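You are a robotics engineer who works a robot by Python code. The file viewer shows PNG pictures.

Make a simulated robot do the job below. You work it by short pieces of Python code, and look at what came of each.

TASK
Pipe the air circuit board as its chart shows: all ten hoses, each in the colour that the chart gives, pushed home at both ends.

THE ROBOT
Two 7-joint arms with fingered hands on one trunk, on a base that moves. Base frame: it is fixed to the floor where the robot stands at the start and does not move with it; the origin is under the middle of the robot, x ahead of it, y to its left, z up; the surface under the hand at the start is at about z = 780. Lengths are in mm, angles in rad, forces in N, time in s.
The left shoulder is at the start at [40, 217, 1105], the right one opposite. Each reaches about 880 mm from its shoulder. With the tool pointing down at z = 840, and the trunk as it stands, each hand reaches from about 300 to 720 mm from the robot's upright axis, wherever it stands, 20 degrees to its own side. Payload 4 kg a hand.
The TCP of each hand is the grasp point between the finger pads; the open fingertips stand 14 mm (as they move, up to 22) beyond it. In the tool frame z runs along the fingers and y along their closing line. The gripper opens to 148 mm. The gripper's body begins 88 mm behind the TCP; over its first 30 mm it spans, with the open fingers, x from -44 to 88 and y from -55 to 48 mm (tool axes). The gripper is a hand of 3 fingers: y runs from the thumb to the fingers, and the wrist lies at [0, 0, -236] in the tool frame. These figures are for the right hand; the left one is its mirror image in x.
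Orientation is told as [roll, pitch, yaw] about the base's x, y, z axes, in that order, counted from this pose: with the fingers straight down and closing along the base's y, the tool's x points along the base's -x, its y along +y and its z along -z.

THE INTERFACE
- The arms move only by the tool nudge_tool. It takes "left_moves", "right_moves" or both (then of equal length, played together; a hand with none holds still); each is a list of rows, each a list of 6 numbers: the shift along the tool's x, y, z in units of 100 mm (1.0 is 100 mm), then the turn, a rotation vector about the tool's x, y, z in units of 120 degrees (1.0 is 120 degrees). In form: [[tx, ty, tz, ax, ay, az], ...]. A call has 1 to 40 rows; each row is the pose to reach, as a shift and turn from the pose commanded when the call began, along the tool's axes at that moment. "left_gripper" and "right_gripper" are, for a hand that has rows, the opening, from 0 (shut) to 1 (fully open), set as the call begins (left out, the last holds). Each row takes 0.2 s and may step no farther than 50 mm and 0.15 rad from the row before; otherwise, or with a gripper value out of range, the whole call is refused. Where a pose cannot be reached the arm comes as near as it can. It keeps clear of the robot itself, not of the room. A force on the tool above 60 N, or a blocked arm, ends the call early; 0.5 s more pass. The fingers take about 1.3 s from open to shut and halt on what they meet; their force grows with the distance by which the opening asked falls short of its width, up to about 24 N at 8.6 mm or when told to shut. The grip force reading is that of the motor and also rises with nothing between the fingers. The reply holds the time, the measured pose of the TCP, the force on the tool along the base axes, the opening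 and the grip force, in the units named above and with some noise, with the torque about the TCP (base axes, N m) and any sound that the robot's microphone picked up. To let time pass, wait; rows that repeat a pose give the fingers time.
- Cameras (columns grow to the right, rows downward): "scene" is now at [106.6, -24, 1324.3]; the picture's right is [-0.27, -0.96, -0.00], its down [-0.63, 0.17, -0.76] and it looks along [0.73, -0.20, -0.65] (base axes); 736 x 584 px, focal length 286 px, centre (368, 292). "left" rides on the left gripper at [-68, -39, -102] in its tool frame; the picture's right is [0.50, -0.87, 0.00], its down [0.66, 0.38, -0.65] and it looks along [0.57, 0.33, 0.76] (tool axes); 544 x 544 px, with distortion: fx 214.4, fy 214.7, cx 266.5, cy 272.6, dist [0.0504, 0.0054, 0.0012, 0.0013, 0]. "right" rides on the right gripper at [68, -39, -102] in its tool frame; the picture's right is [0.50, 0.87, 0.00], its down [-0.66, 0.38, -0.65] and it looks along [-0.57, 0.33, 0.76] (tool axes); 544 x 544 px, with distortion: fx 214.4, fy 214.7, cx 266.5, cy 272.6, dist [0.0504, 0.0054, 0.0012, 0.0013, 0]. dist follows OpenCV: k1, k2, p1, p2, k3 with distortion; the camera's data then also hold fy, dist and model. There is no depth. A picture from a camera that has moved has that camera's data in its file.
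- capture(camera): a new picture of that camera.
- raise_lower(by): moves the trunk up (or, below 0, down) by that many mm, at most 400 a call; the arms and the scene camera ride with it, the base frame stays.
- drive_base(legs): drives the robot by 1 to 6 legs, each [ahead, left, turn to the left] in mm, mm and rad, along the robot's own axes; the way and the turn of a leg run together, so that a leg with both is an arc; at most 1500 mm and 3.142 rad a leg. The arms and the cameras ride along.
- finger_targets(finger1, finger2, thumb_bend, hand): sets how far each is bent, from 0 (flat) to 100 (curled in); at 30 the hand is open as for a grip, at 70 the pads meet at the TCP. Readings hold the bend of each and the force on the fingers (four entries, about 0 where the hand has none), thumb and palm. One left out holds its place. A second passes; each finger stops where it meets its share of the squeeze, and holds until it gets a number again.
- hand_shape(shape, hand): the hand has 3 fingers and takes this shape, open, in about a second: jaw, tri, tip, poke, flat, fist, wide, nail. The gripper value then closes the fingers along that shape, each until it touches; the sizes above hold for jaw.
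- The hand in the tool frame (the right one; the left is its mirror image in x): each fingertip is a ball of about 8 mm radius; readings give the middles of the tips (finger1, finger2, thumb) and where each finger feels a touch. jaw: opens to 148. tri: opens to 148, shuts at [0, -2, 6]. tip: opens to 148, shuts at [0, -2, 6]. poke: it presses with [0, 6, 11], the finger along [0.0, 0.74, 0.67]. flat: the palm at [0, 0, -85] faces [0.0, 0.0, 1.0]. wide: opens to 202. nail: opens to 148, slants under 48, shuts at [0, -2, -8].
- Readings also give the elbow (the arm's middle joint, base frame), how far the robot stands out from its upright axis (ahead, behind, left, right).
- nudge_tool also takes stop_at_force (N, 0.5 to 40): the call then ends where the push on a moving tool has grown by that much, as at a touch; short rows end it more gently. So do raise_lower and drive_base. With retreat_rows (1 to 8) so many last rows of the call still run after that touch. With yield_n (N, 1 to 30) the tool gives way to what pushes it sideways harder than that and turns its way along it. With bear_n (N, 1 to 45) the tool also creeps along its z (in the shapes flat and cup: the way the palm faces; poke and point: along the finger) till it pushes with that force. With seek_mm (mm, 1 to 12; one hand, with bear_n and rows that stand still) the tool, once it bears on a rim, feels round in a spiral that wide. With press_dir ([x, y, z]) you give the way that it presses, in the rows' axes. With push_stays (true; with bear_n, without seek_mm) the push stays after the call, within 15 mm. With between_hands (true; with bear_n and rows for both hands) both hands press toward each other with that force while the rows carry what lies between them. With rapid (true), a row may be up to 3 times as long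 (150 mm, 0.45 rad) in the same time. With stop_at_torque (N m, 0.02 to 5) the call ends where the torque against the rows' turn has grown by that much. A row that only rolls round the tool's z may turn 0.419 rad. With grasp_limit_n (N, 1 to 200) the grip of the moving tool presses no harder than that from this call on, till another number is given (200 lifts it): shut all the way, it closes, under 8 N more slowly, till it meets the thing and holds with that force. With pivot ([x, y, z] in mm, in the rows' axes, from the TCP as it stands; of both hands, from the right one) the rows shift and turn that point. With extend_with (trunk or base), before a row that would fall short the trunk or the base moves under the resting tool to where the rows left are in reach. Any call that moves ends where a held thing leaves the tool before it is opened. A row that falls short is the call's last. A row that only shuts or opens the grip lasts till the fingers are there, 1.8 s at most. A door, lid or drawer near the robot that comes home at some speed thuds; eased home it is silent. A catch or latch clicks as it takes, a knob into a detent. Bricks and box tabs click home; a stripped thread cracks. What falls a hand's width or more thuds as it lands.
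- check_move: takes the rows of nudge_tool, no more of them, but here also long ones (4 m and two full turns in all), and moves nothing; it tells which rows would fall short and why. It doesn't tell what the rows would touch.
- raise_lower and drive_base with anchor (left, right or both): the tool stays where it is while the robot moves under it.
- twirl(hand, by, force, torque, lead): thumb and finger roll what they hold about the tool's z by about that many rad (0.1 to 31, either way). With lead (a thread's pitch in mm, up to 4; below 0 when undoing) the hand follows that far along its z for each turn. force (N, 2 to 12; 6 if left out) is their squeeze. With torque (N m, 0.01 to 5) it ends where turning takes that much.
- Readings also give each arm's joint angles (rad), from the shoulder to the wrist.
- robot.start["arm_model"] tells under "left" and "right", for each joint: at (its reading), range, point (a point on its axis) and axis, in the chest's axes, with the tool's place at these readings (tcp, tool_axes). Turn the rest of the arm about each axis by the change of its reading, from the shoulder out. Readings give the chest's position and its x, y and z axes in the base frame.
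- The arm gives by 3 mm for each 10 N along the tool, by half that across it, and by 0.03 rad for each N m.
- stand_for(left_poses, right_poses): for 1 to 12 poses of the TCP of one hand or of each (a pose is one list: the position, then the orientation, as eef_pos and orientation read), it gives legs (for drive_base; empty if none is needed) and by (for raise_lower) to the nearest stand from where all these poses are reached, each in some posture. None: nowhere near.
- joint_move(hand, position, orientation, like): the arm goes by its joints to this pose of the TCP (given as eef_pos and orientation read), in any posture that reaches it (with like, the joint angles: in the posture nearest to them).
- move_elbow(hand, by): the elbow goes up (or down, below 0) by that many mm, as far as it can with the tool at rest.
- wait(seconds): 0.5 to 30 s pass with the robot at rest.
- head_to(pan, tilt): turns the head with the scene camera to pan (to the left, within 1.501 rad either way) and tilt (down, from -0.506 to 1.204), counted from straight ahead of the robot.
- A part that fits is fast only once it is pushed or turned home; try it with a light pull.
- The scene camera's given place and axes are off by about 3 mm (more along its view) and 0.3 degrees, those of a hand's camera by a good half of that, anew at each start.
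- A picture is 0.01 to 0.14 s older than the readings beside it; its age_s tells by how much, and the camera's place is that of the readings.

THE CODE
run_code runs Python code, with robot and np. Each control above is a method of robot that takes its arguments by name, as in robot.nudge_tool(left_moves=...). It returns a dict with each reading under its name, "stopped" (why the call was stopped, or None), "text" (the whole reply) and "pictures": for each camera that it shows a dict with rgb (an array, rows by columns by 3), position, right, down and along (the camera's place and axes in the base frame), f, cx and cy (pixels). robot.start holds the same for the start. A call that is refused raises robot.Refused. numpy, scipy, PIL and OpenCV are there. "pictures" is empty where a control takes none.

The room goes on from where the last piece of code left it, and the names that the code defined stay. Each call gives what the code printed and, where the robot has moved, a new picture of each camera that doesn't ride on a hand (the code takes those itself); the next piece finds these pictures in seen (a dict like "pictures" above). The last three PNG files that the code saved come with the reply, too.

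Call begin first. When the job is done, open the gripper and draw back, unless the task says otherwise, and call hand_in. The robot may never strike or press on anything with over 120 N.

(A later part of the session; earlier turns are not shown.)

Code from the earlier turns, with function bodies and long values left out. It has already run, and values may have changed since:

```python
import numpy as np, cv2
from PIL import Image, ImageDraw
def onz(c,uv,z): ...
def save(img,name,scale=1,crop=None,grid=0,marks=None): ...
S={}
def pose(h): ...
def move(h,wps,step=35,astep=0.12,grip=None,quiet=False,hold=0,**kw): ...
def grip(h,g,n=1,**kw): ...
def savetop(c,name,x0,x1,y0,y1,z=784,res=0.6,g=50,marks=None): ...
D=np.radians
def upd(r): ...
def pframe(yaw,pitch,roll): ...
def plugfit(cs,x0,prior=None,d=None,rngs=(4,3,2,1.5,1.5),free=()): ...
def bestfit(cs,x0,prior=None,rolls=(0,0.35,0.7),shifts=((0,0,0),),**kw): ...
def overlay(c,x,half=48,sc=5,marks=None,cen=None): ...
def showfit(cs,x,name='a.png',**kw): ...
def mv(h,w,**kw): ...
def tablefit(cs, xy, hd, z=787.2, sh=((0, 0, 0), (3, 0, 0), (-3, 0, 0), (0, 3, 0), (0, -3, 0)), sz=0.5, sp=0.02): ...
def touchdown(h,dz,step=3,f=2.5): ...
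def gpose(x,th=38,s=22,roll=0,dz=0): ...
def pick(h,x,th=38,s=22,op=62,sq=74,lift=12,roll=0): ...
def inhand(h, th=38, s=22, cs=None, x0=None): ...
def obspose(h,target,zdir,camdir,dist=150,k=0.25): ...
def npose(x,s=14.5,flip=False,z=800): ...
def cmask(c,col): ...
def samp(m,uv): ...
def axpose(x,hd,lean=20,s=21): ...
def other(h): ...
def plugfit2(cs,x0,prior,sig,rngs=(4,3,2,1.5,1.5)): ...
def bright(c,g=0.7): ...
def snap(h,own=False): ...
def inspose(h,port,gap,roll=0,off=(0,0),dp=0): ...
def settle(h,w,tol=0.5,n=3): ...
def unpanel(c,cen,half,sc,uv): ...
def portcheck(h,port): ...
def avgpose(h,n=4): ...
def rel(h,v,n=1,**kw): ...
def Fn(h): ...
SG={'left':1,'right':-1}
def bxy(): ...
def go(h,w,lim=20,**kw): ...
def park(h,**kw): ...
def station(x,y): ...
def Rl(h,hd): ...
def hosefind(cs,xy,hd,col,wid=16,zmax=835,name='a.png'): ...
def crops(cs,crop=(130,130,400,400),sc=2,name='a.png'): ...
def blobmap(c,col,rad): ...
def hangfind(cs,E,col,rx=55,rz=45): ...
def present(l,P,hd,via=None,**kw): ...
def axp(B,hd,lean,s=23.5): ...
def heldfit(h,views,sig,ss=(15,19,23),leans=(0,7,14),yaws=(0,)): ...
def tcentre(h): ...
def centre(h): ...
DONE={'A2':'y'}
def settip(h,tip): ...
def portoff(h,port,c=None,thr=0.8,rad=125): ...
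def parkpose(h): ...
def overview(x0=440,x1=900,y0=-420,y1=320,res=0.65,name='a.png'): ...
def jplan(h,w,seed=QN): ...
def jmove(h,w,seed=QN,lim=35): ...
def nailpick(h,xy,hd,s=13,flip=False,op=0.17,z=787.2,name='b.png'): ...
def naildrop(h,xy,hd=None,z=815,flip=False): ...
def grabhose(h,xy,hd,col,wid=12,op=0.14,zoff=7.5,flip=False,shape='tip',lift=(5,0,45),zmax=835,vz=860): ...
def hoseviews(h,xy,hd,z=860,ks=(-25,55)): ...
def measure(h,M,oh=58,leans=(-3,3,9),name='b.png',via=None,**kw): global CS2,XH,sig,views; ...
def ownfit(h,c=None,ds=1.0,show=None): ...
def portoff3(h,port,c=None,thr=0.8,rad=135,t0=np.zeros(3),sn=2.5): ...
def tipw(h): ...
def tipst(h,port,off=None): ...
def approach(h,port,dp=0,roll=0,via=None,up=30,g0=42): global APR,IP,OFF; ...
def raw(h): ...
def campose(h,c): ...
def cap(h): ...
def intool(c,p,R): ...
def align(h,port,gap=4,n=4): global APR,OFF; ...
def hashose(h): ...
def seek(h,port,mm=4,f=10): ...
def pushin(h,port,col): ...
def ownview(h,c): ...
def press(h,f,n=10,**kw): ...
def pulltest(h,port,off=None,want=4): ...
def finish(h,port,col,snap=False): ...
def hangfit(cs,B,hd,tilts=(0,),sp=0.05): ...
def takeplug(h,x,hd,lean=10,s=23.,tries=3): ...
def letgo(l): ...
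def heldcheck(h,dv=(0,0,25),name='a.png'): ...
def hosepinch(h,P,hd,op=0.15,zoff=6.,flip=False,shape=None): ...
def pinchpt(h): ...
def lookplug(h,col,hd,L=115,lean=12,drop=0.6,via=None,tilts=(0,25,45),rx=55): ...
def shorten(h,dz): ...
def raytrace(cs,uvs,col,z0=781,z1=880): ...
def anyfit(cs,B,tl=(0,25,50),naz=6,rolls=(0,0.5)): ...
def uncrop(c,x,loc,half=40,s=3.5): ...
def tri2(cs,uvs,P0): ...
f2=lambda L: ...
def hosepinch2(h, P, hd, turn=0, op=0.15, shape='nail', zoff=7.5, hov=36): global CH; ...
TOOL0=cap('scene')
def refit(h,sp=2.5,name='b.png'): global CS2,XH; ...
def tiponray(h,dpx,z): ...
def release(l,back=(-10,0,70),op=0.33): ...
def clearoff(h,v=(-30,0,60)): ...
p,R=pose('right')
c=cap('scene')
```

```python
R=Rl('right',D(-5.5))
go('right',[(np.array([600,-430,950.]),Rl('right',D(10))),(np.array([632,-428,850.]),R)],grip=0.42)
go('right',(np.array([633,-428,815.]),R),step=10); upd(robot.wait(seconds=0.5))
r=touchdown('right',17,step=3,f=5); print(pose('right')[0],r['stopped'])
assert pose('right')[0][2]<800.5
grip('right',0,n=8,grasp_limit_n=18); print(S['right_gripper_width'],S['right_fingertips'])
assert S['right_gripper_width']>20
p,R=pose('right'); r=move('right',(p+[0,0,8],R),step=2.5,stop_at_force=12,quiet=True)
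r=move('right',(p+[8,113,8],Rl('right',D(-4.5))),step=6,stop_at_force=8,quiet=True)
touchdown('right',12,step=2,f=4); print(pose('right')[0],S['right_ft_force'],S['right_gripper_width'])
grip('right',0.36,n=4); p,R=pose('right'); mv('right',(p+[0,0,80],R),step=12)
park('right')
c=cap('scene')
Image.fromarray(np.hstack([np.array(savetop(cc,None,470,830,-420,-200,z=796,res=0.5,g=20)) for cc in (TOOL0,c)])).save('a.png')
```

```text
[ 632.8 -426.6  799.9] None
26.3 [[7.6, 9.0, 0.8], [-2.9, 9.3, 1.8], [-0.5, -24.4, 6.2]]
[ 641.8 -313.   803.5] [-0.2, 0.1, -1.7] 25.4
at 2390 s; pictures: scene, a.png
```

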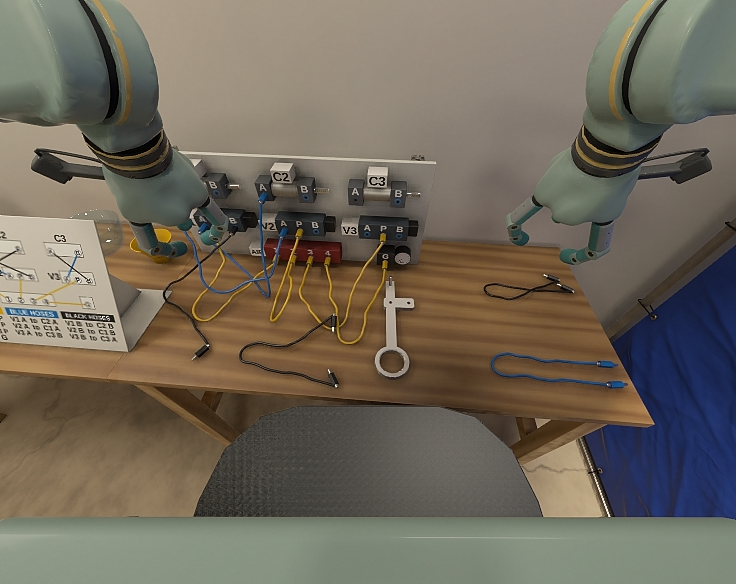

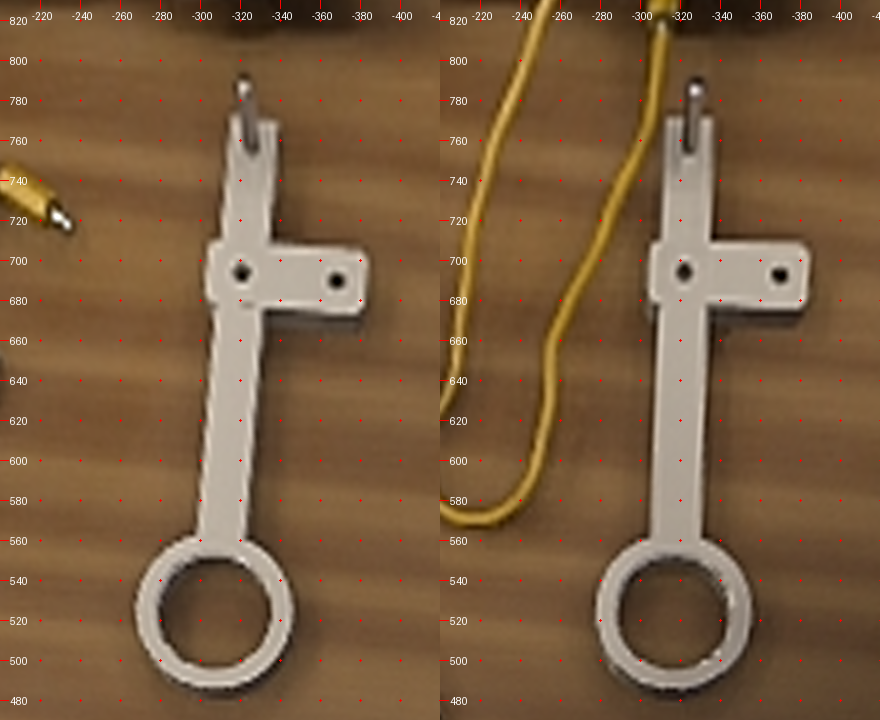

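```python
station(105,-80)
cs=hoseviews('left',(570,-35),D(-95),z=870,ks=(-35,25))
P,hh=hosefind(cs,(571,-40),D(-96),'k',wid=12,zmax=805,name='b.png')
```

```text
base [104.2 -80. ] 0.006 
hose [568.76 -39.76 791.  ] hd -106 slope -0.15 score 0.12
at 2397 s; pictures: scene, b.png
```

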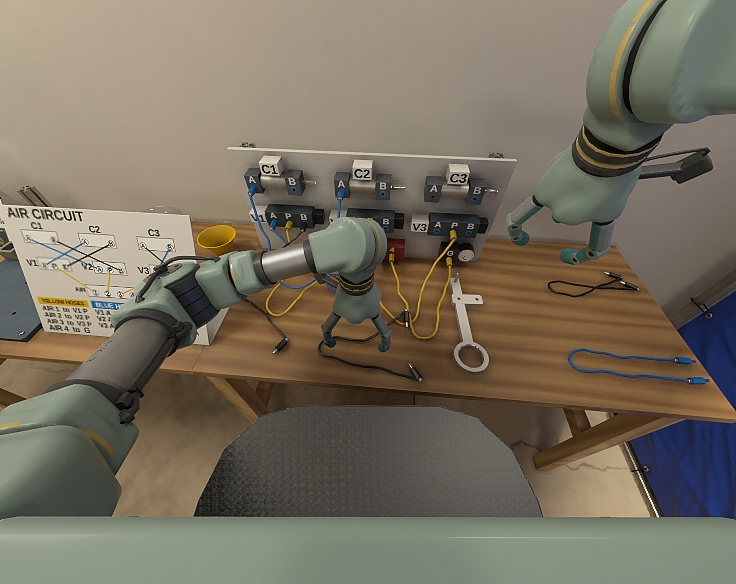

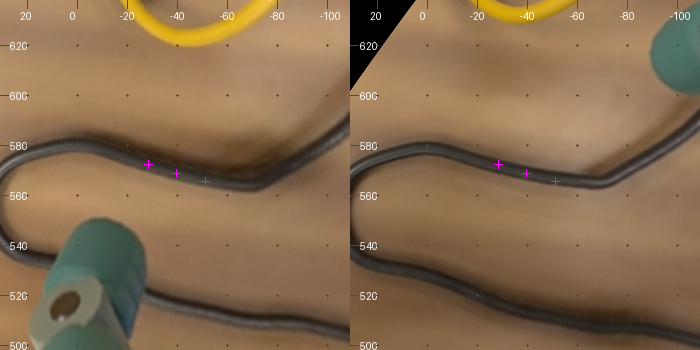

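```python
hosepinch2('left',P,D(-103),op=0.15)
p,R=pose('left'); go('left',(p+[0,5,25],R),step=8); upd(robot.wait(seconds=0.5)); print(S['left_gripper_width'],S['left_fingertips'])
go('left',[(np.array([570,0,900.]),R),(np.array([585,0,985.]),Rl('left',D(-108)))],step=10); upd(robot.wait(seconds=1.5)); print(S['left_gripper_width'])
save(bright(cap('scene')),'b.png',3.5,(250,220,480,410))
```

```text
nail down [-2.14  0.49 -1.2 ]
w 6.0 12.1 [[-8.6, 6.0, -8.7], [8.7, 5.8, -9.1], [0.1, -10.2, -8.1]]
5.9 [[-8.6, 6.0, -8.7], [8.7, 5.8, -9.1], [0.1, -10.2, -8.1]]
5.6
at 2417 s; pictures: scene, b.png
```

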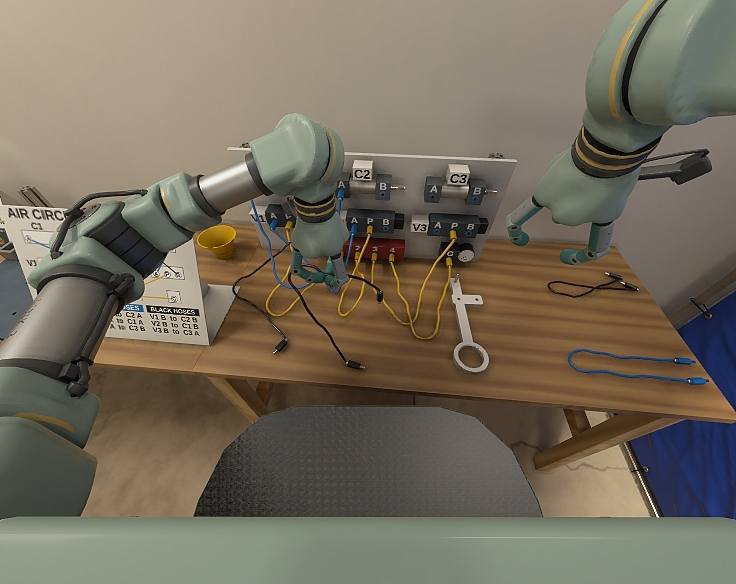

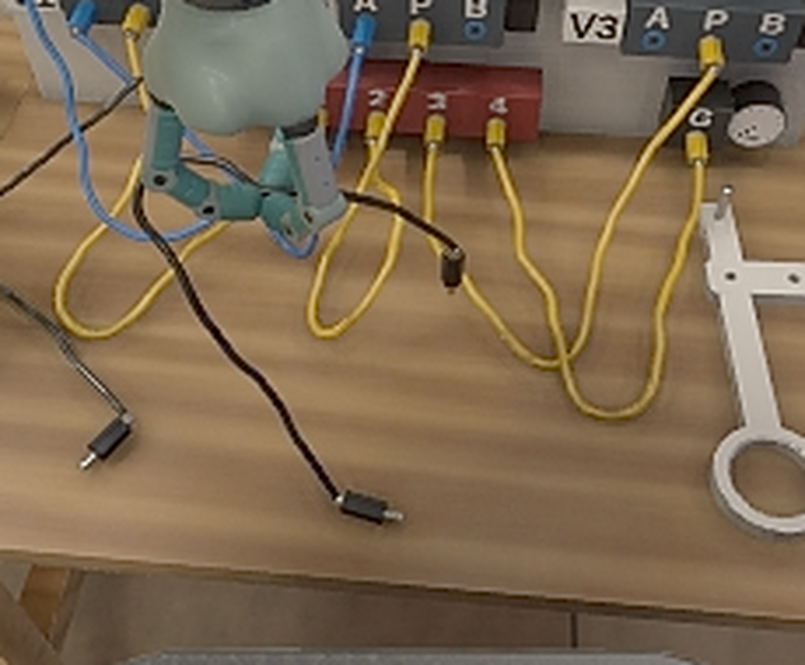

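```python
x,hd=lookplug('right','k',D(-72),L=150,lean=12,drop=0.6,rx=55)
print(x[:3],np.degrees(x[3:]))
```

```text
blob [ 582.2 -102.5  928.2] 0.31
hang [ 581.49 -105.99  918.53] [-0.   -0.07 -1.  ] tilt 4 0.4
rel [  -4.53 -103.41  -63.  ] hd -93
[ 581.49 -105.99  918.53] [-91.78 -86.03  30.84]
at 2423 s; pictures: scene, a.png
```

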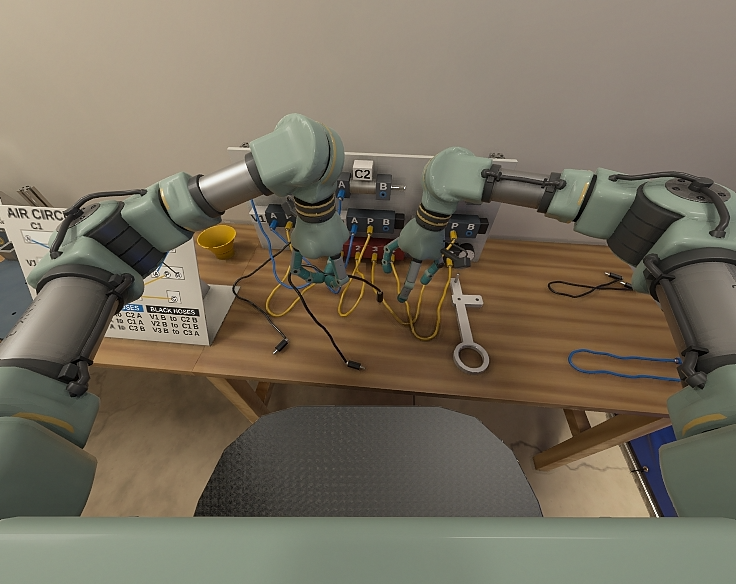

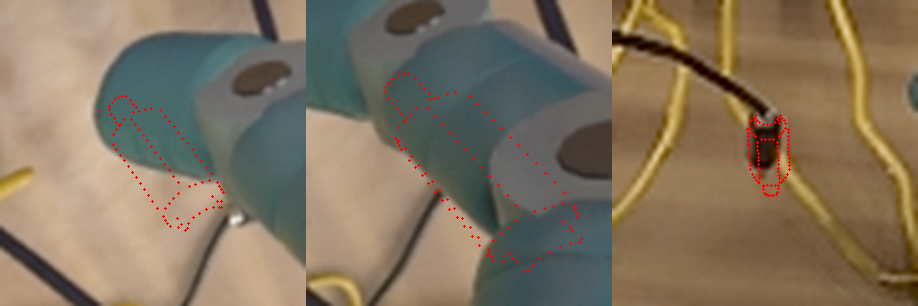

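```python
ca=cap('right'); sc=cap('scene'); cl=cap('left')
Image.fromarray(np.hstack([np.array(save(bright(ca,0.8),None,1)),np.array(save(bright(cl,0.8),None,1))])).save('a.png')
print([np.round(onz(sc,(379.3,296.5),z),0) for z in (840,860,880,900)])
```

```text
[array([ 662., -108.,  840.]), array([ 646., -107.,  860.]), array([ 629., -106.,  880.]), array([ 613., -105.,  900.])]
at 2423 s; pictures: a.png
```

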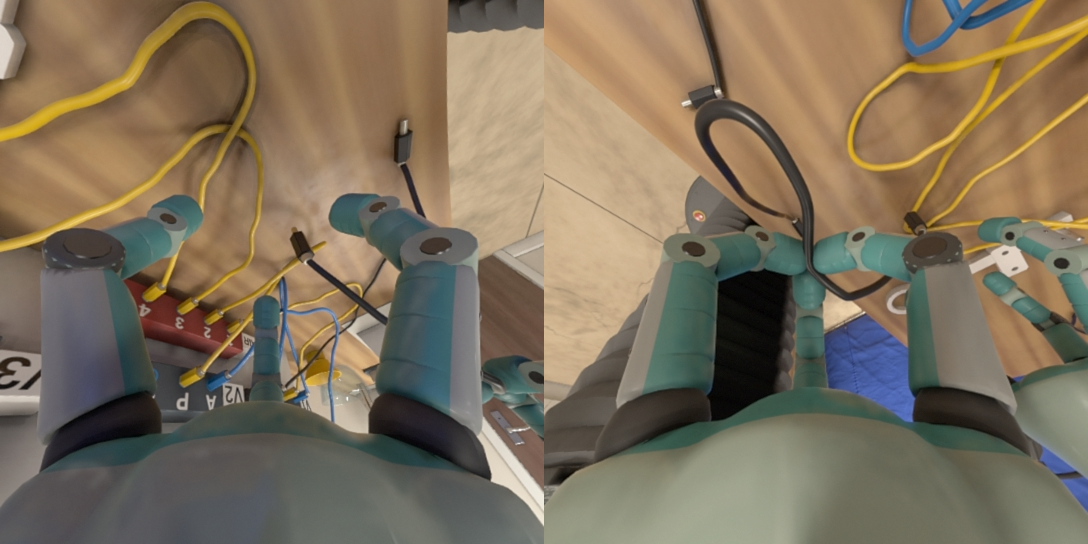

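```python
B=tri2([ca,cl,sc],[np.array([301,245.]),np.array([370,220.]),np.array([379.3,296.5])],np.array([640,-107,865.]))
v=B-pinchpt('left'); hd=np.arctan2(v[1],v[0]); print(v,np.degrees(hd))
x=hangfit([ca,cl,sc],B,hd)
Image.fromarray(np.hstack([overlay(bright(c),x,40,4) for c in (ca,cl,sc)])).save('a.png')
```

```text
[ 634.9 -104.2  873.5] [-0.7  0.2 -0.6  0.5 -0.7 -0.1]
[  48.14 -105.71 -117.67] -65.51558958805735
hang [ 634.53 -105.48  863.02] [ 0.01 -0.01 -1.  ] tilt 1 0.75
at 2423 s; pictures: a.png
```

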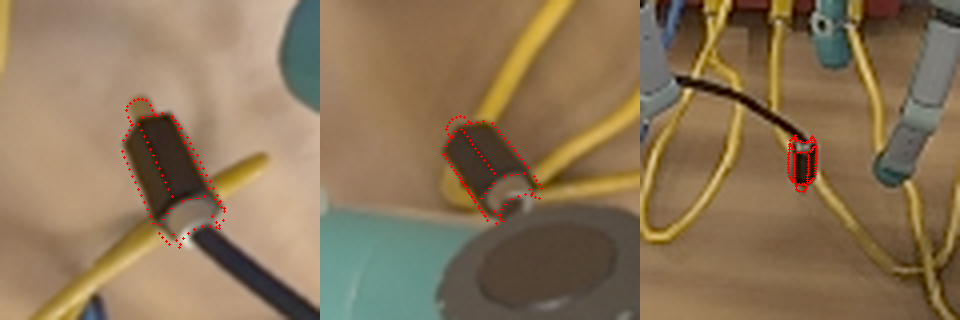

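```python
takeplug('right',x,D(-72),lean=12,s=23)
release('left',(-10,50,70),op=0.4); cl=cap('left')
Image.fromarray(np.hstack([np.array(Image.open('a.png')),cv2.resize(np.array(save(bright(cl,0.8),None,1)),(280,280))])).save('a.png')
p,R=pose('left'); go('left',(p+[-10,50,20],Rl('left',D(-95))))
```

```text
refit [-0.3   0.82  2.61] 0.69
recentre [-0.84 -1.14 -1.3 ] 0.77
w 4.8 [11.2, 11.2] centre [ 1.86  1.31 12.13] 6.4
recentre [-0.4  -0.3  -0.62] 0.75
w 10.1 [21.2, 21.2] centre [-0.   -0.3   4.93] 6.6
at 2446 s; pictures: scene, a.png
```

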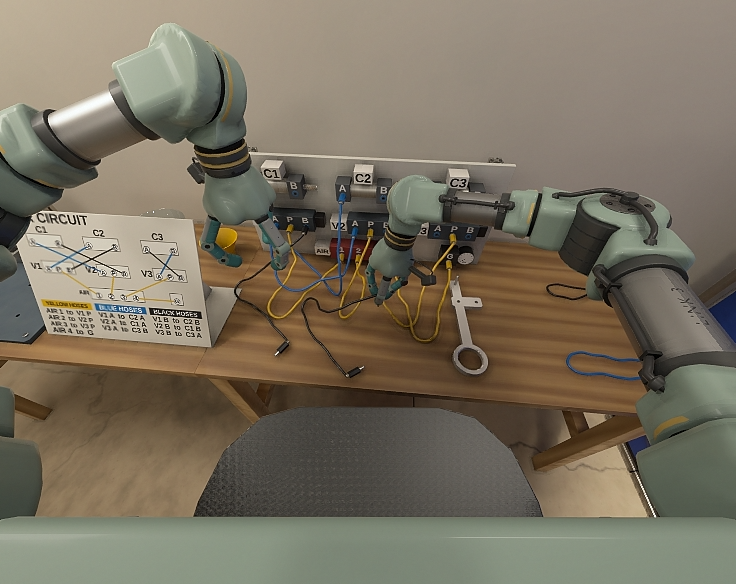

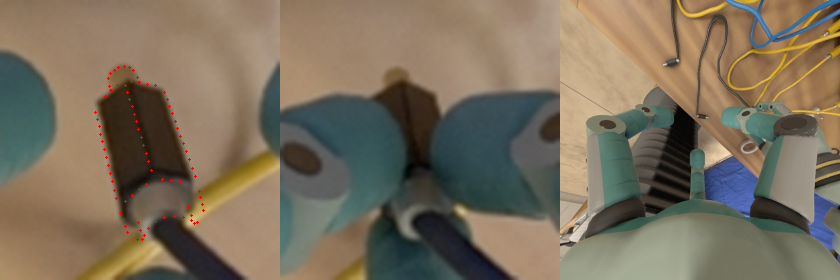

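```python
p,R=pose('right'); go('right',(p+[10,-10,60],R),step=15)
measure('right',(685,-130,940),oh=50,leans=(0,6,12))
```

```text
top [(np.float64(0.55), [-0.3, -4.8, 40.9]), (np.float64(0.52), [-0.5, -2.3, 41.3]), (np.float64(0.45), [-0.2, -5.7, 40.0])]
held: s 24.1 yaw 0.4 pitch 7.1 score 0.49 shifts [ 0.28  0.55 -0.09  0.    0.09  0.07] tip [-0.1  -4.84 40.92]
left [1.794, 0.599, -2.414, 1.981, -0.485, -0.576, -3.005]
at 2470 s; pictures: scene, b.png
```

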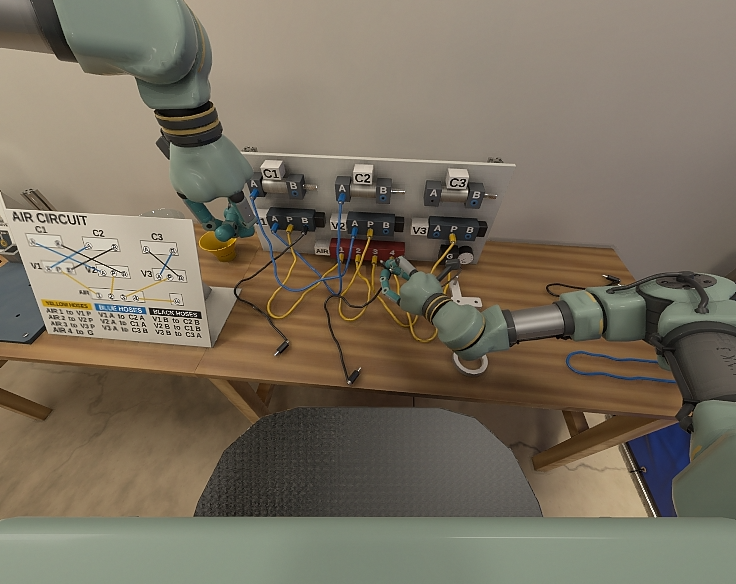

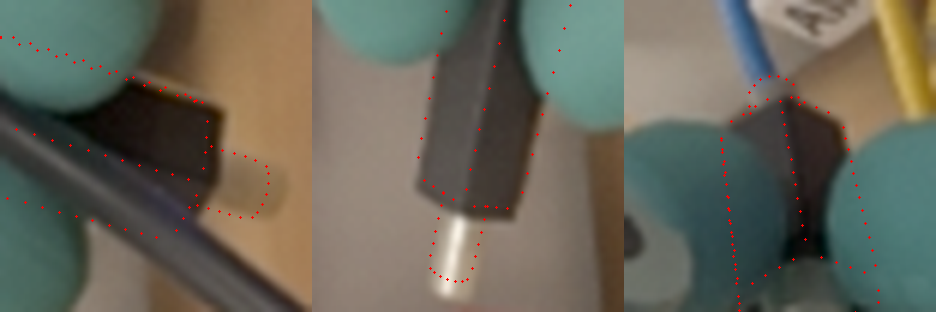

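```python
XH=np.array(XH); XH[:3]+=2.2*pframe(*XH[3:6])[:,0]
refit('right',sp=0.8)
```

```text
top [(0.63, [-0.8, -4.1, 42.9]), (0.62, [-0.5, -4.1, 42.7]), (0.61, [-0.6, -4.3, 42.6]), (0.61, [-0.8, -4.3, 42.7])]
yaw 1.6 pitch 5.3 shifts [ 0.43 -0.07 -0.48 -0.24 -0.01  0.11] tip [-0.79 -4.09 42.94] centre [ 0.2  -0.61  5.43]
at 2470 s; pictures: b.png
```

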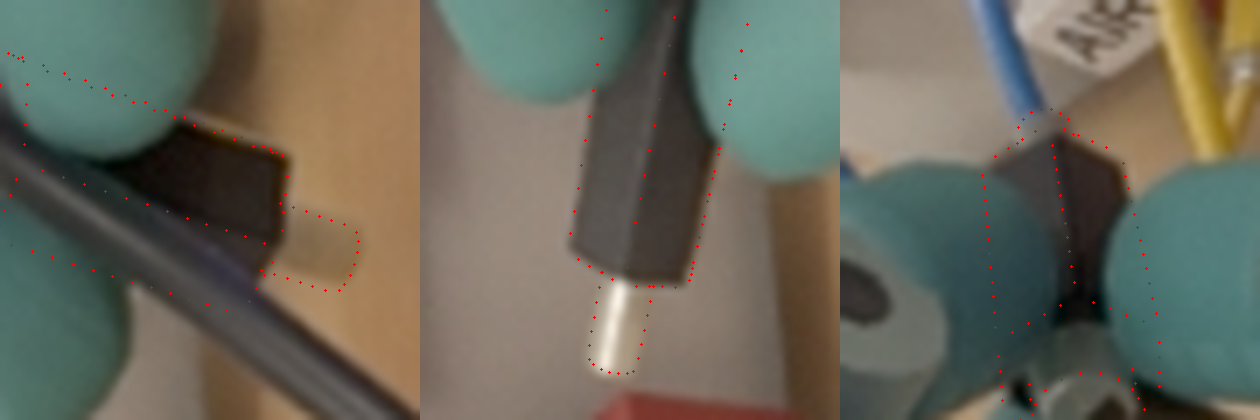

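```python
station(125,-90)
approach('right','V2B',dp=0,up=10)
ok=pushin('right','V2B','k'); print(ok,DONE)
```

```text
base [123.1 -89.7] -0.003 
off3 n,l,z [-0.16 -0.01 -0.69] ['V2B', 'C2B'] res 0.14
off3 n,l,z [-0.16  0.13 -0.02] ['C2B'] res 0.0
  err n,l,z [0.59 1.15 0.37]
off3 n,l,z [-0.16 -0.52 -1.91] ['C2B'] res 0.0
  err n,l,z [-0.82 -0.56 -0.63]
off3 n,l,z [-0.16  0.14 -0.21] ['C2B'] res 0.0
  err n,l,z [ 0.36 -0.11  0.23]
tip depth 6.8 lat 0.6 z -1.7 F [-1.7  0.1  0.6]
press 19 heard: snap tip depth 13.8 lat 2.1 z -0.3 F [-13.6  -1.9   1.7]
press 21  tip depth 14.0 lat 2.2 z -0.4 F [-20.9  -3.3   3.2]
tip depth 12.9 lat -1.8 z -1.6 F [4.3 0.6 1.8]
pull ok True
True {'A2': 'y', 'A1': 'y', 'V1A': 'b', 'V1P': 'y', 'V1B': 'k', 'A3': 'y', 'V2A': 'b', 'C1A': 'b', 'C2A': 'b', 'G': 'y', 'V3P': 'y', 'V2P': 'y', 'A4': 'y', 'V2B': 'k'}
at 2503 s; pictures: scene, a.png
```

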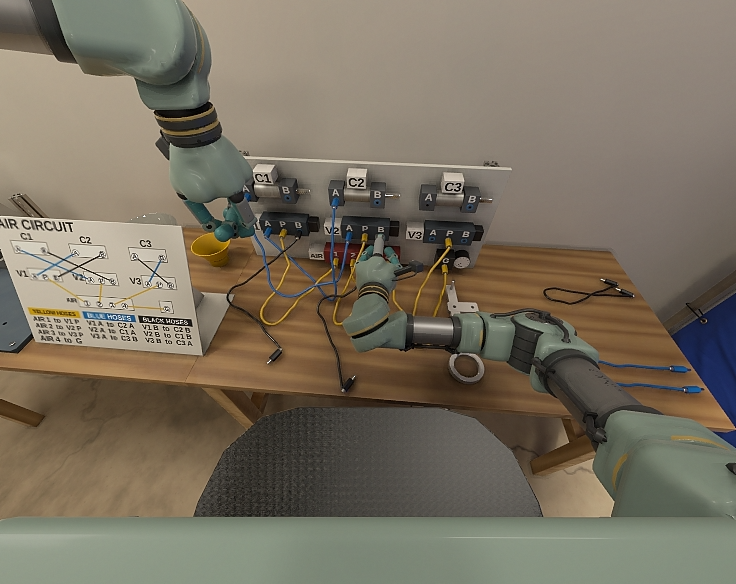

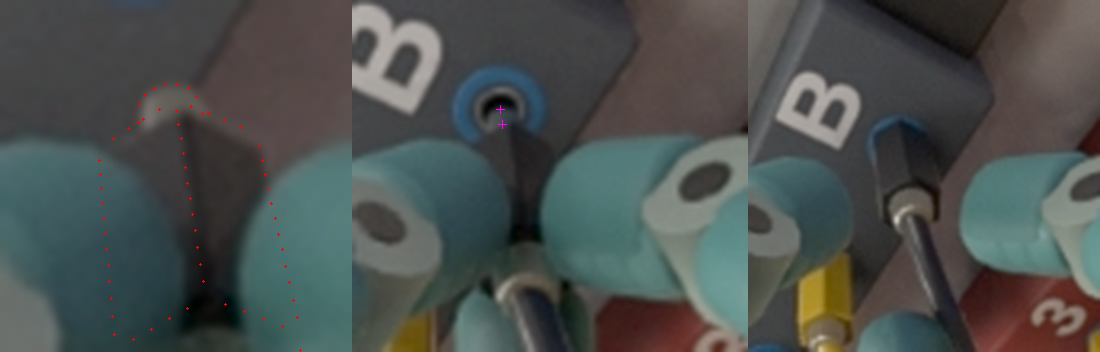

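```python
clearoff('right',(-30,-20,60)); station(100,-20); park('left')
overview(420,880,-300,330,res=0.65,name='a.png')
print(S['left_joint angles'],S['right_joint angles'],S['chest position'])
```

```text
base [ 98.1 -20.7] 0.005 
[2.543, 0.737, -2.229, 2.257, 2.222, -1.635, -0.744] [2.196, 0.846, -1.766, 2.251, 2.374, -2.105, -0.476] [104.5, -18.8, 1189.3]
at 2516 s; pictures: scene, a.png
```

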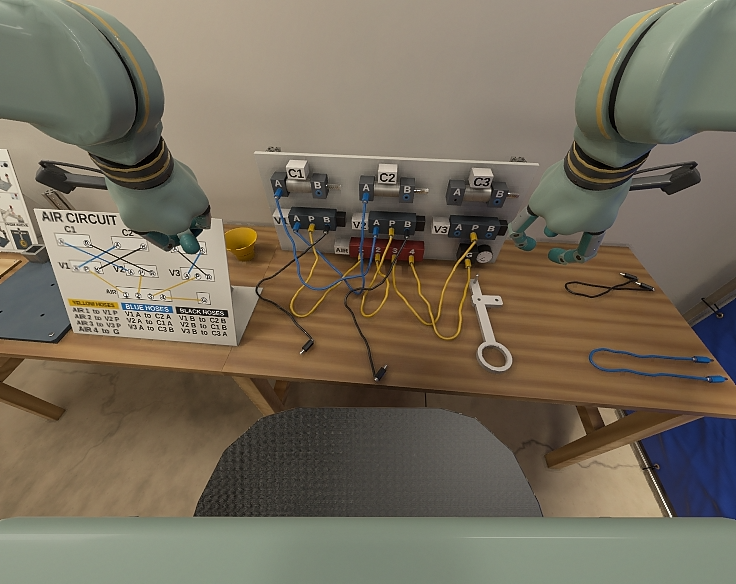

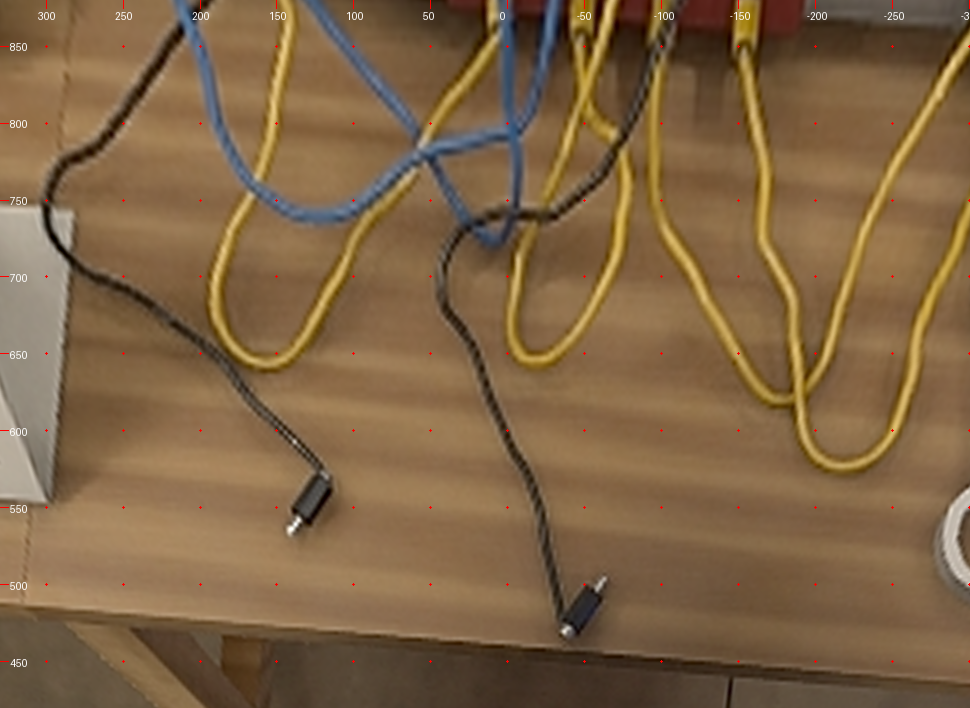

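```python
R=Rl('right',D(135))
go('right',[(np.array([560,-120,1020.]),Rl('right',D(90))),(np.array([560,-30,900.]),R),(np.array([560,-30,875.]),R)],grip=0.6); upd(robot.wait(seconds=0.5)); ca=cap('right')
go('right',(np.array([570,35,880.]),R)); upd(robot.wait(seconds=0.5)); cb=cap('right')
P,hh=hosefind([ca,cb],(592,1),D(-160),'k',wid=14,zmax=825,name='b.png')
```

```text
hose [592.6   -0.64 783.  ] hd -150 slope 0.3 score 0.3
at 2522 s; pictures: scene, b.png
```

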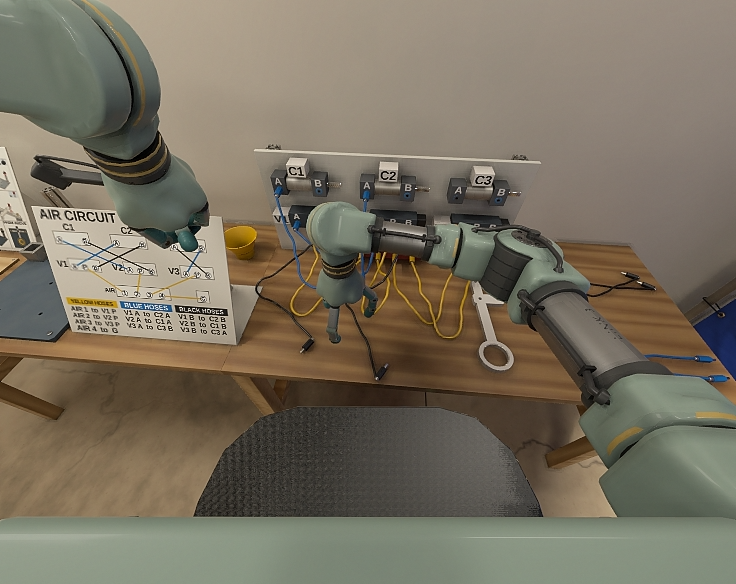

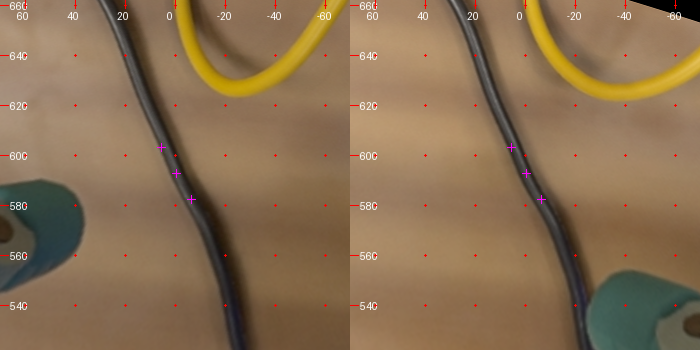

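```python
go('right',(np.array([560,10,890.]),Rl('right',D(146))))
hosepinch2('right',P,D(206),turn=-60,op=0.15,hov=60)
p,R=pose('right'); go('right',(p+[5,0,25],R),step=8); upd(robot.wait(seconds=0.5)); print(S['right_gripper_width'],S['right_fingertips'])
go('right',[(np.array([605,-10,900.]),R),(np.array([605,-30,950.]),Rl('right',D(100))),(np.array([600,-50,965.]),Rl('right',D(35)))],step=10,astep=0.08); upd(robot.wait(seconds=1.5)); print(S['right_fingertips'])
save(bright(cap('scene')),'b.png',3.5,(250,220,480,410))
```

```text
nail down [1.08 0.08 0.2 ]
w 1.1 12.0 [[8.6, 4.6, -7.3], [-9.1, 6.5, -7.0], [0.0, -10.0, -7.5]]
0.4 [[7.8, 3.8, -6.9], [-8.3, 4.2, -6.6], [0.0, -10.0, -7.5]]
[[8.9, 3.0, -6.2], [-7.0, 4.9, -8.3], [0.0, -10.0, -7.5]]
at 2548 s; pictures: scene, b.png
```

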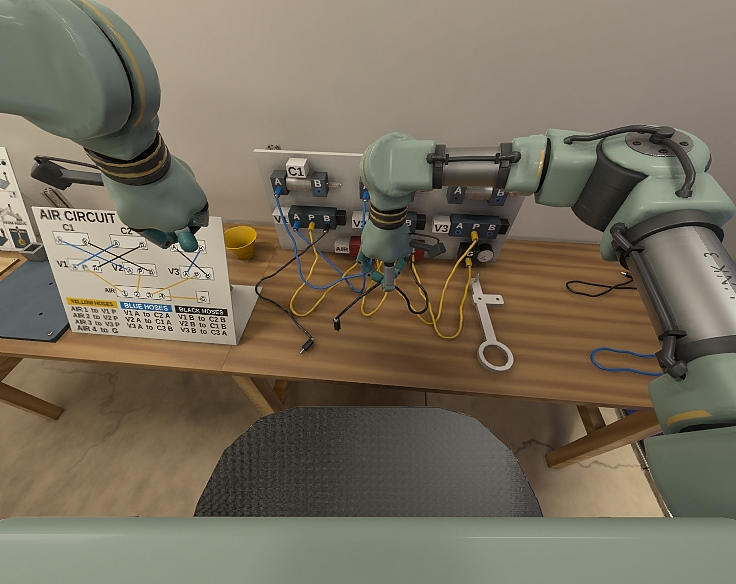

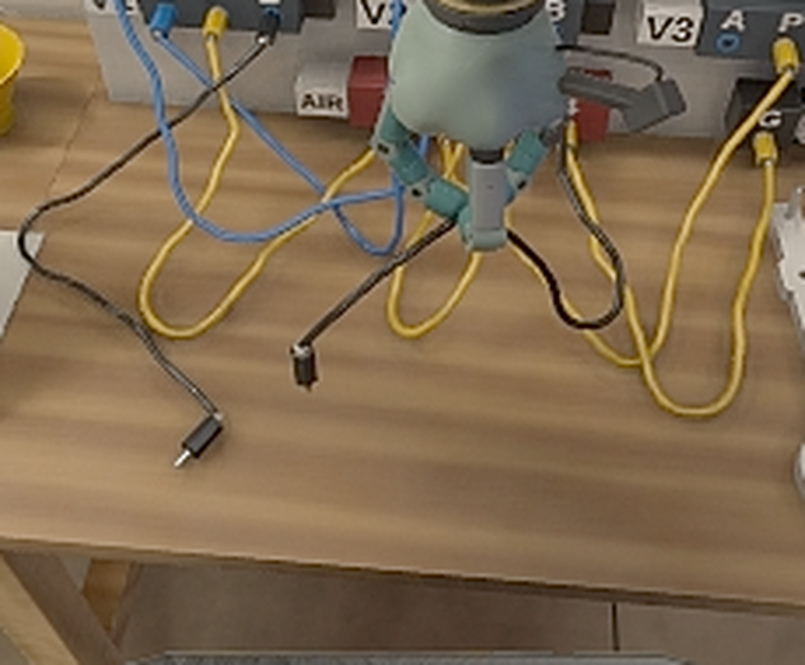

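```python
def lookplug2(h,col,uv,L,lean=12,rx=24,via=None):
    l=other(h); pp=pinchpt(l); sc=cap('scene')
    zs=np.arange(805,pp[2]-20,2.); Q=np.array([onz(sc,uv,z) for z in zs]); e=np.abs(np.linalg.norm(Q+[0,0,20]-pp,axis=1)-L*0.96)
    E=Q[e.argmin()]; v=E-pp; hd=np.arctan2(v[1],v[0]); d=np.array([np.cos(hd),np.sin(hd),0]); print('guess',E,round(np.degrees(hd)))
    hd=np.clip(hd*SG[h],D(65),D(110))*SG[h]; d=np.array([np.cos(hd),np.sin(hd),0])
    p,R=axp(E,hd,lean)
    if S[h+'_shape']!='tip': upd(robot.hand_shape(shape='tip',hand=h))
    w1=(p+d*60+[-20,0,75],R); w2=(p+d*45+[0,0,25],R)
    go(h,(via or [])+[(w1[0]+d*50+[0,0,30],R),w1],grip=0.55); upd(robot.wait(seconds=0.5)); c1=cap(h); sc=cap('scene')
    go(h,w2); upd(robot.wait(seconds=0.5)); c2=cap(h)
    global LP; LP=[c1,c2,sc]
    B=hangfind(LP,E,col,rx=rx,rz=rx+6); v=B-pp; hd2=np.arctan2(v[1],v[0])
    x=hangfit(LP,B,hd2,tilts=(0,25,45)); print('rel',v,'hd',round(np.degrees(hd2)))
    Image.fromarray(np.hstack([overlay(bright(c1),x,45,3.4),overlay(bright(c2),x,45,3.4),overlay(bright(sc),x,30,5.1)])).save('a.png')
    return x,hd2
x,hd=lookplug2('left','k',(337,325),131)
```

```text
guess [525.07  43.21 913.  ] 129
blob [507.07  67.21 943.  ] 0.23
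hang [506.99  66.67 932.73] [ 0.03 -0.   -1.  ] tilt 2 0.38
rel [-93.1  118.19 -28.21] hd 128
at 2555 s; pictures: scene, a.png
```

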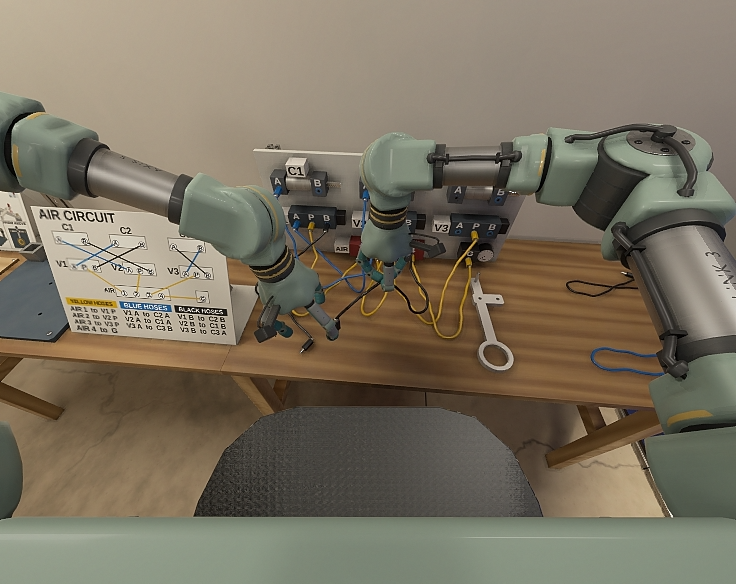

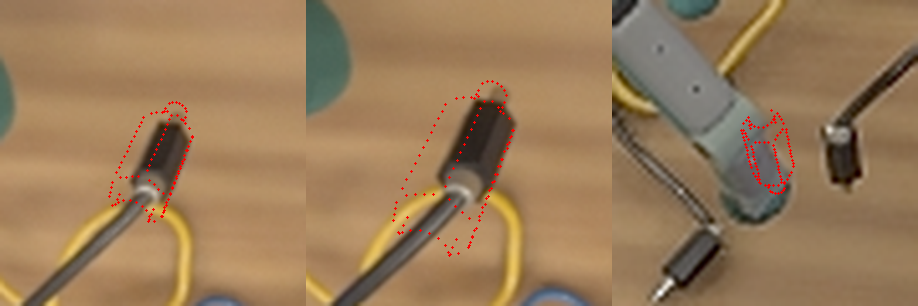

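```python
B=tri2(LP,[uncrop(LP[0],x,(160,155),45,3.4),uncrop(LP[1],x,(172,140),45,3.4),uncrop(LP[2],x,(231,160),30,5.1)],np.array([560,40,870.]))
v=B-pinchpt('right'); hd=np.arctan2(v[1],v[0]); print(v,np.degrees(hd))
x=hangfit(LP,B,hd)
Image.fromarray(np.hstack([overlay(bright(c),x,40,4) for c in LP])).save('a.png')
```

```text
[540.8  45.9 891.7] [ 0.2 -0.7 -0.2  0.3  0.1 -0.6]
[-59.47  96.91 -79.47] 121.53405757438091
hang [543.22  45.89 879.06] [ 0.02 -0.01 -1.  ] tilt 2 0.82
at 2555 s; pictures: a.png
```

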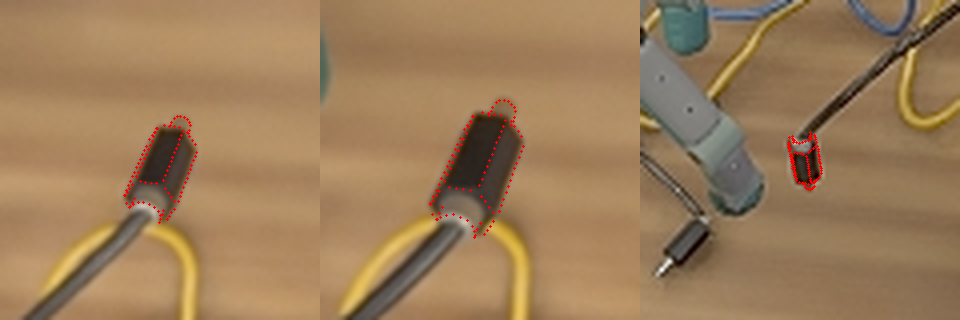

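```python
takeplug('left',x,D(112),lean=12,s=23)
release('right',(-5,-50,70),op=0.36); cl=cap('right')
Image.fromarray(np.hstack([np.array(Image.open('a.png')),cv2.resize(np.array(save(bright(cl,0.8),None,1)),(280,280))])).save('a.png')
p,R=pose('right'); go('right',(p+[-10,-50,20],Rl('right',D(70))))
p,R=pose('left'); go('left',(p+[30,0,70],R),step=15)
measure('left',(670,20,960),oh=48,leans=(0,6,12))
```

```text
refit [-3.72 -0.82  2.33] 0.78
recentre [ 0.22  1.46 -0.67] 0.79
w 11.6 [20.5, 20.4] centre [-2.31  0.98  4.47] 7.3
top [(np.float64(0.59), [-1.4, -1.7, 40.0]), (np.float64(0.57), [-1.5, -1.6, 39.8]), (np.float64(0.46), [-0.8, 0.0, 39.4])]
held: s 24.1 yaw 0.6 pitch 3.2 score 0.48 shifts [-0.09  0.32 -0.59 -0.9  -0.23 -0.16] tip [-1.85 -1.39 40.49]
right [1.089, 0.848, -1.325, 2.089, 0.798, -0.682, 1.649]
at 2597 s; pictures: scene, a.png, b.png
```

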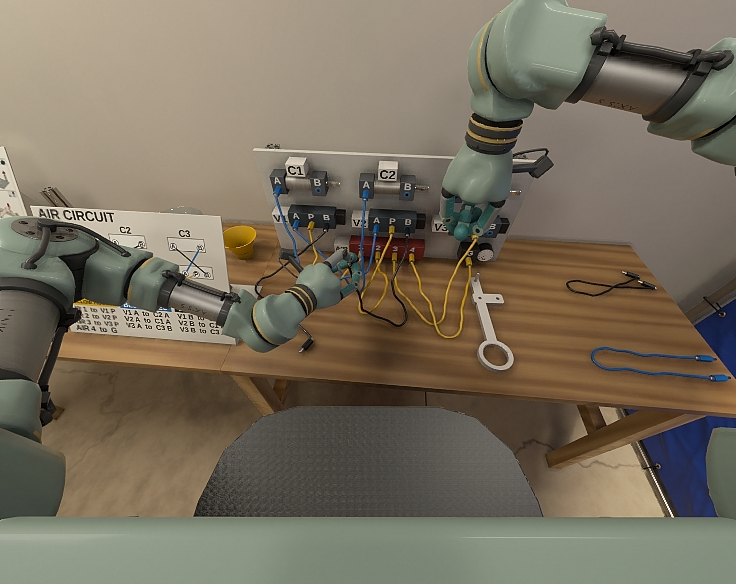

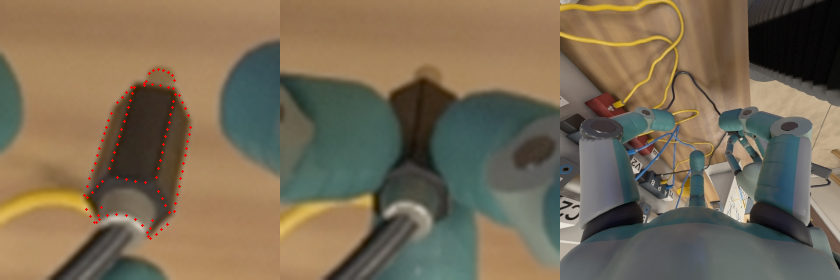

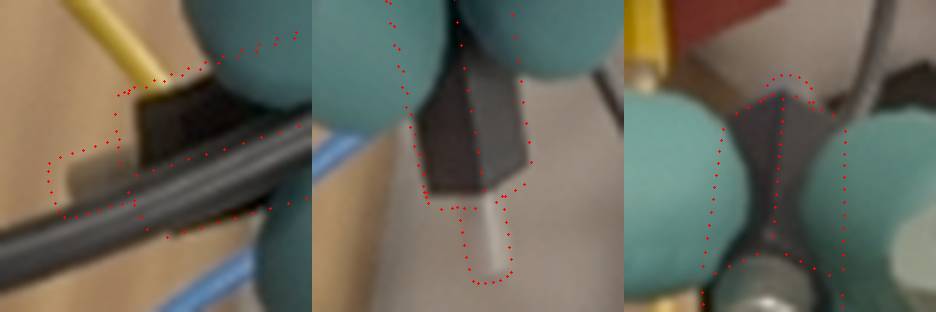

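```python
XH=np.array(XH); XH[:3]-=2.2*pframe(*XH[3:6])[:,0]
refit('left',sp=0.8)
```

```text
top [(0.53, [-0.9, -0.6, 38.3]), (0.52, [-0.7, -1.2, 38.0]), (0.51, [-1.5, -0.3, 38.2]), (0.5, [-1.2, -1.6, 38.5])]
yaw -1.6 pitch 2.3 shifts [ 0.28  0.26  0.25 -0.07 -0.13 -0.03] tip [-0.87 -0.63 38.3 ] centre [-1.57  0.09  4.45]
at 2597 s; pictures: b.png
```

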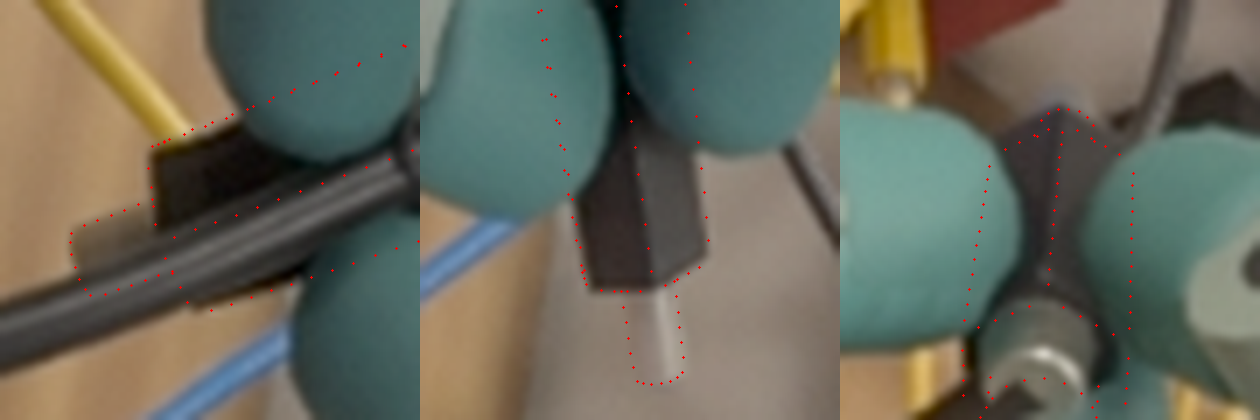

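```python
tiponray('left',(0,-2.0),38.7)
station(125,20)
w0=inspose('left','C1B',45,roll=D(15))
approach('left','C1B',dp=0,roll=15,up=10,via=[(np.array([700,60,1025.]),w0[1])])
ok=pushin('left','C1B','k'); print(ok,DONE)
```

```text
tip [-2.08 -1.32 38.7 ] axis [-0.01 -0.04  1.  ]
base [124.2  19.3] 0.002 
off3 n,l,z [ 0.   -0.86 -0.39] ['C1B'] res 0.0
no rings
  err n,l,z [-1.82 -0.25  1.37]
no rings
  err n,l,z [ 0.55 -0.51  0.04]
tip depth 6.6 lat 0.9 z 0.2 F [-2.1  0.5  0.3]
press 19 heard: snap tip depth 15.2 lat -1.1 z -0.6 F [-12.9   0.6   0.9]
press 21  tip depth 15.4 lat -1.0 z -0.6 F [-20.6   1.3   1.8]
tip depth 12.2 lat 0.3 z 0.1 F [4.  0.7 1.7]
pull ok True
True {'A2': 'y', 'A1': 'y', 'V1A': 'b', 'V1P': 'y', 'V1B': 'k', 'A3': 'y', 'V2A': 'b', 'C1A': 'b', 'C2A': 'b', 'G': 'y', 'V3P': 'y', 'V2P': 'y', 'A4': 'y', 'V2B': 'k', 'C1B': 'k'}
at 2630 s; pictures: scene, a.png
```

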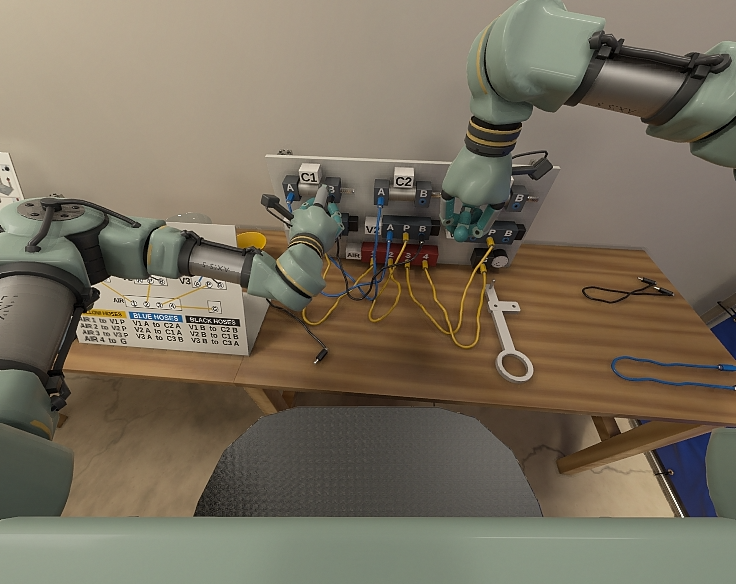

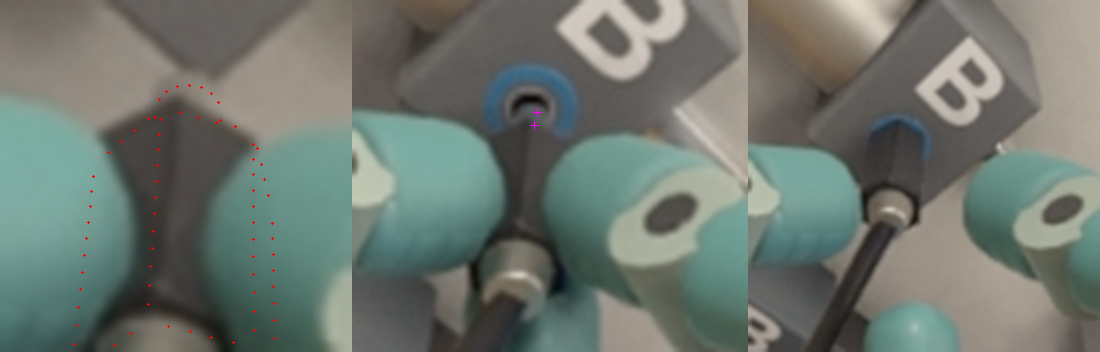

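```python
clearoff('left',(-30,0,60)); station(100,-10); park('right')
overview(420,880,-300,330,res=0.65,name='a.png')
save(bright(cap('scene')),'b.png',4,(220,160,480,380))
print(S['left_joint angles'],S['right_joint angles'],S['chest position'])
```

```text
base [100.1  -8.1] -0.006 
[2.068, 0.853, -1.58, 2.241, 2.489, -2.302, -0.351] [2.201, 0.836, -1.747, 2.244, 2.409, -2.129, -0.461] [106.2, -10.6, 1184.5]
at 2641 s; pictures: scene, a.png, b.png
```

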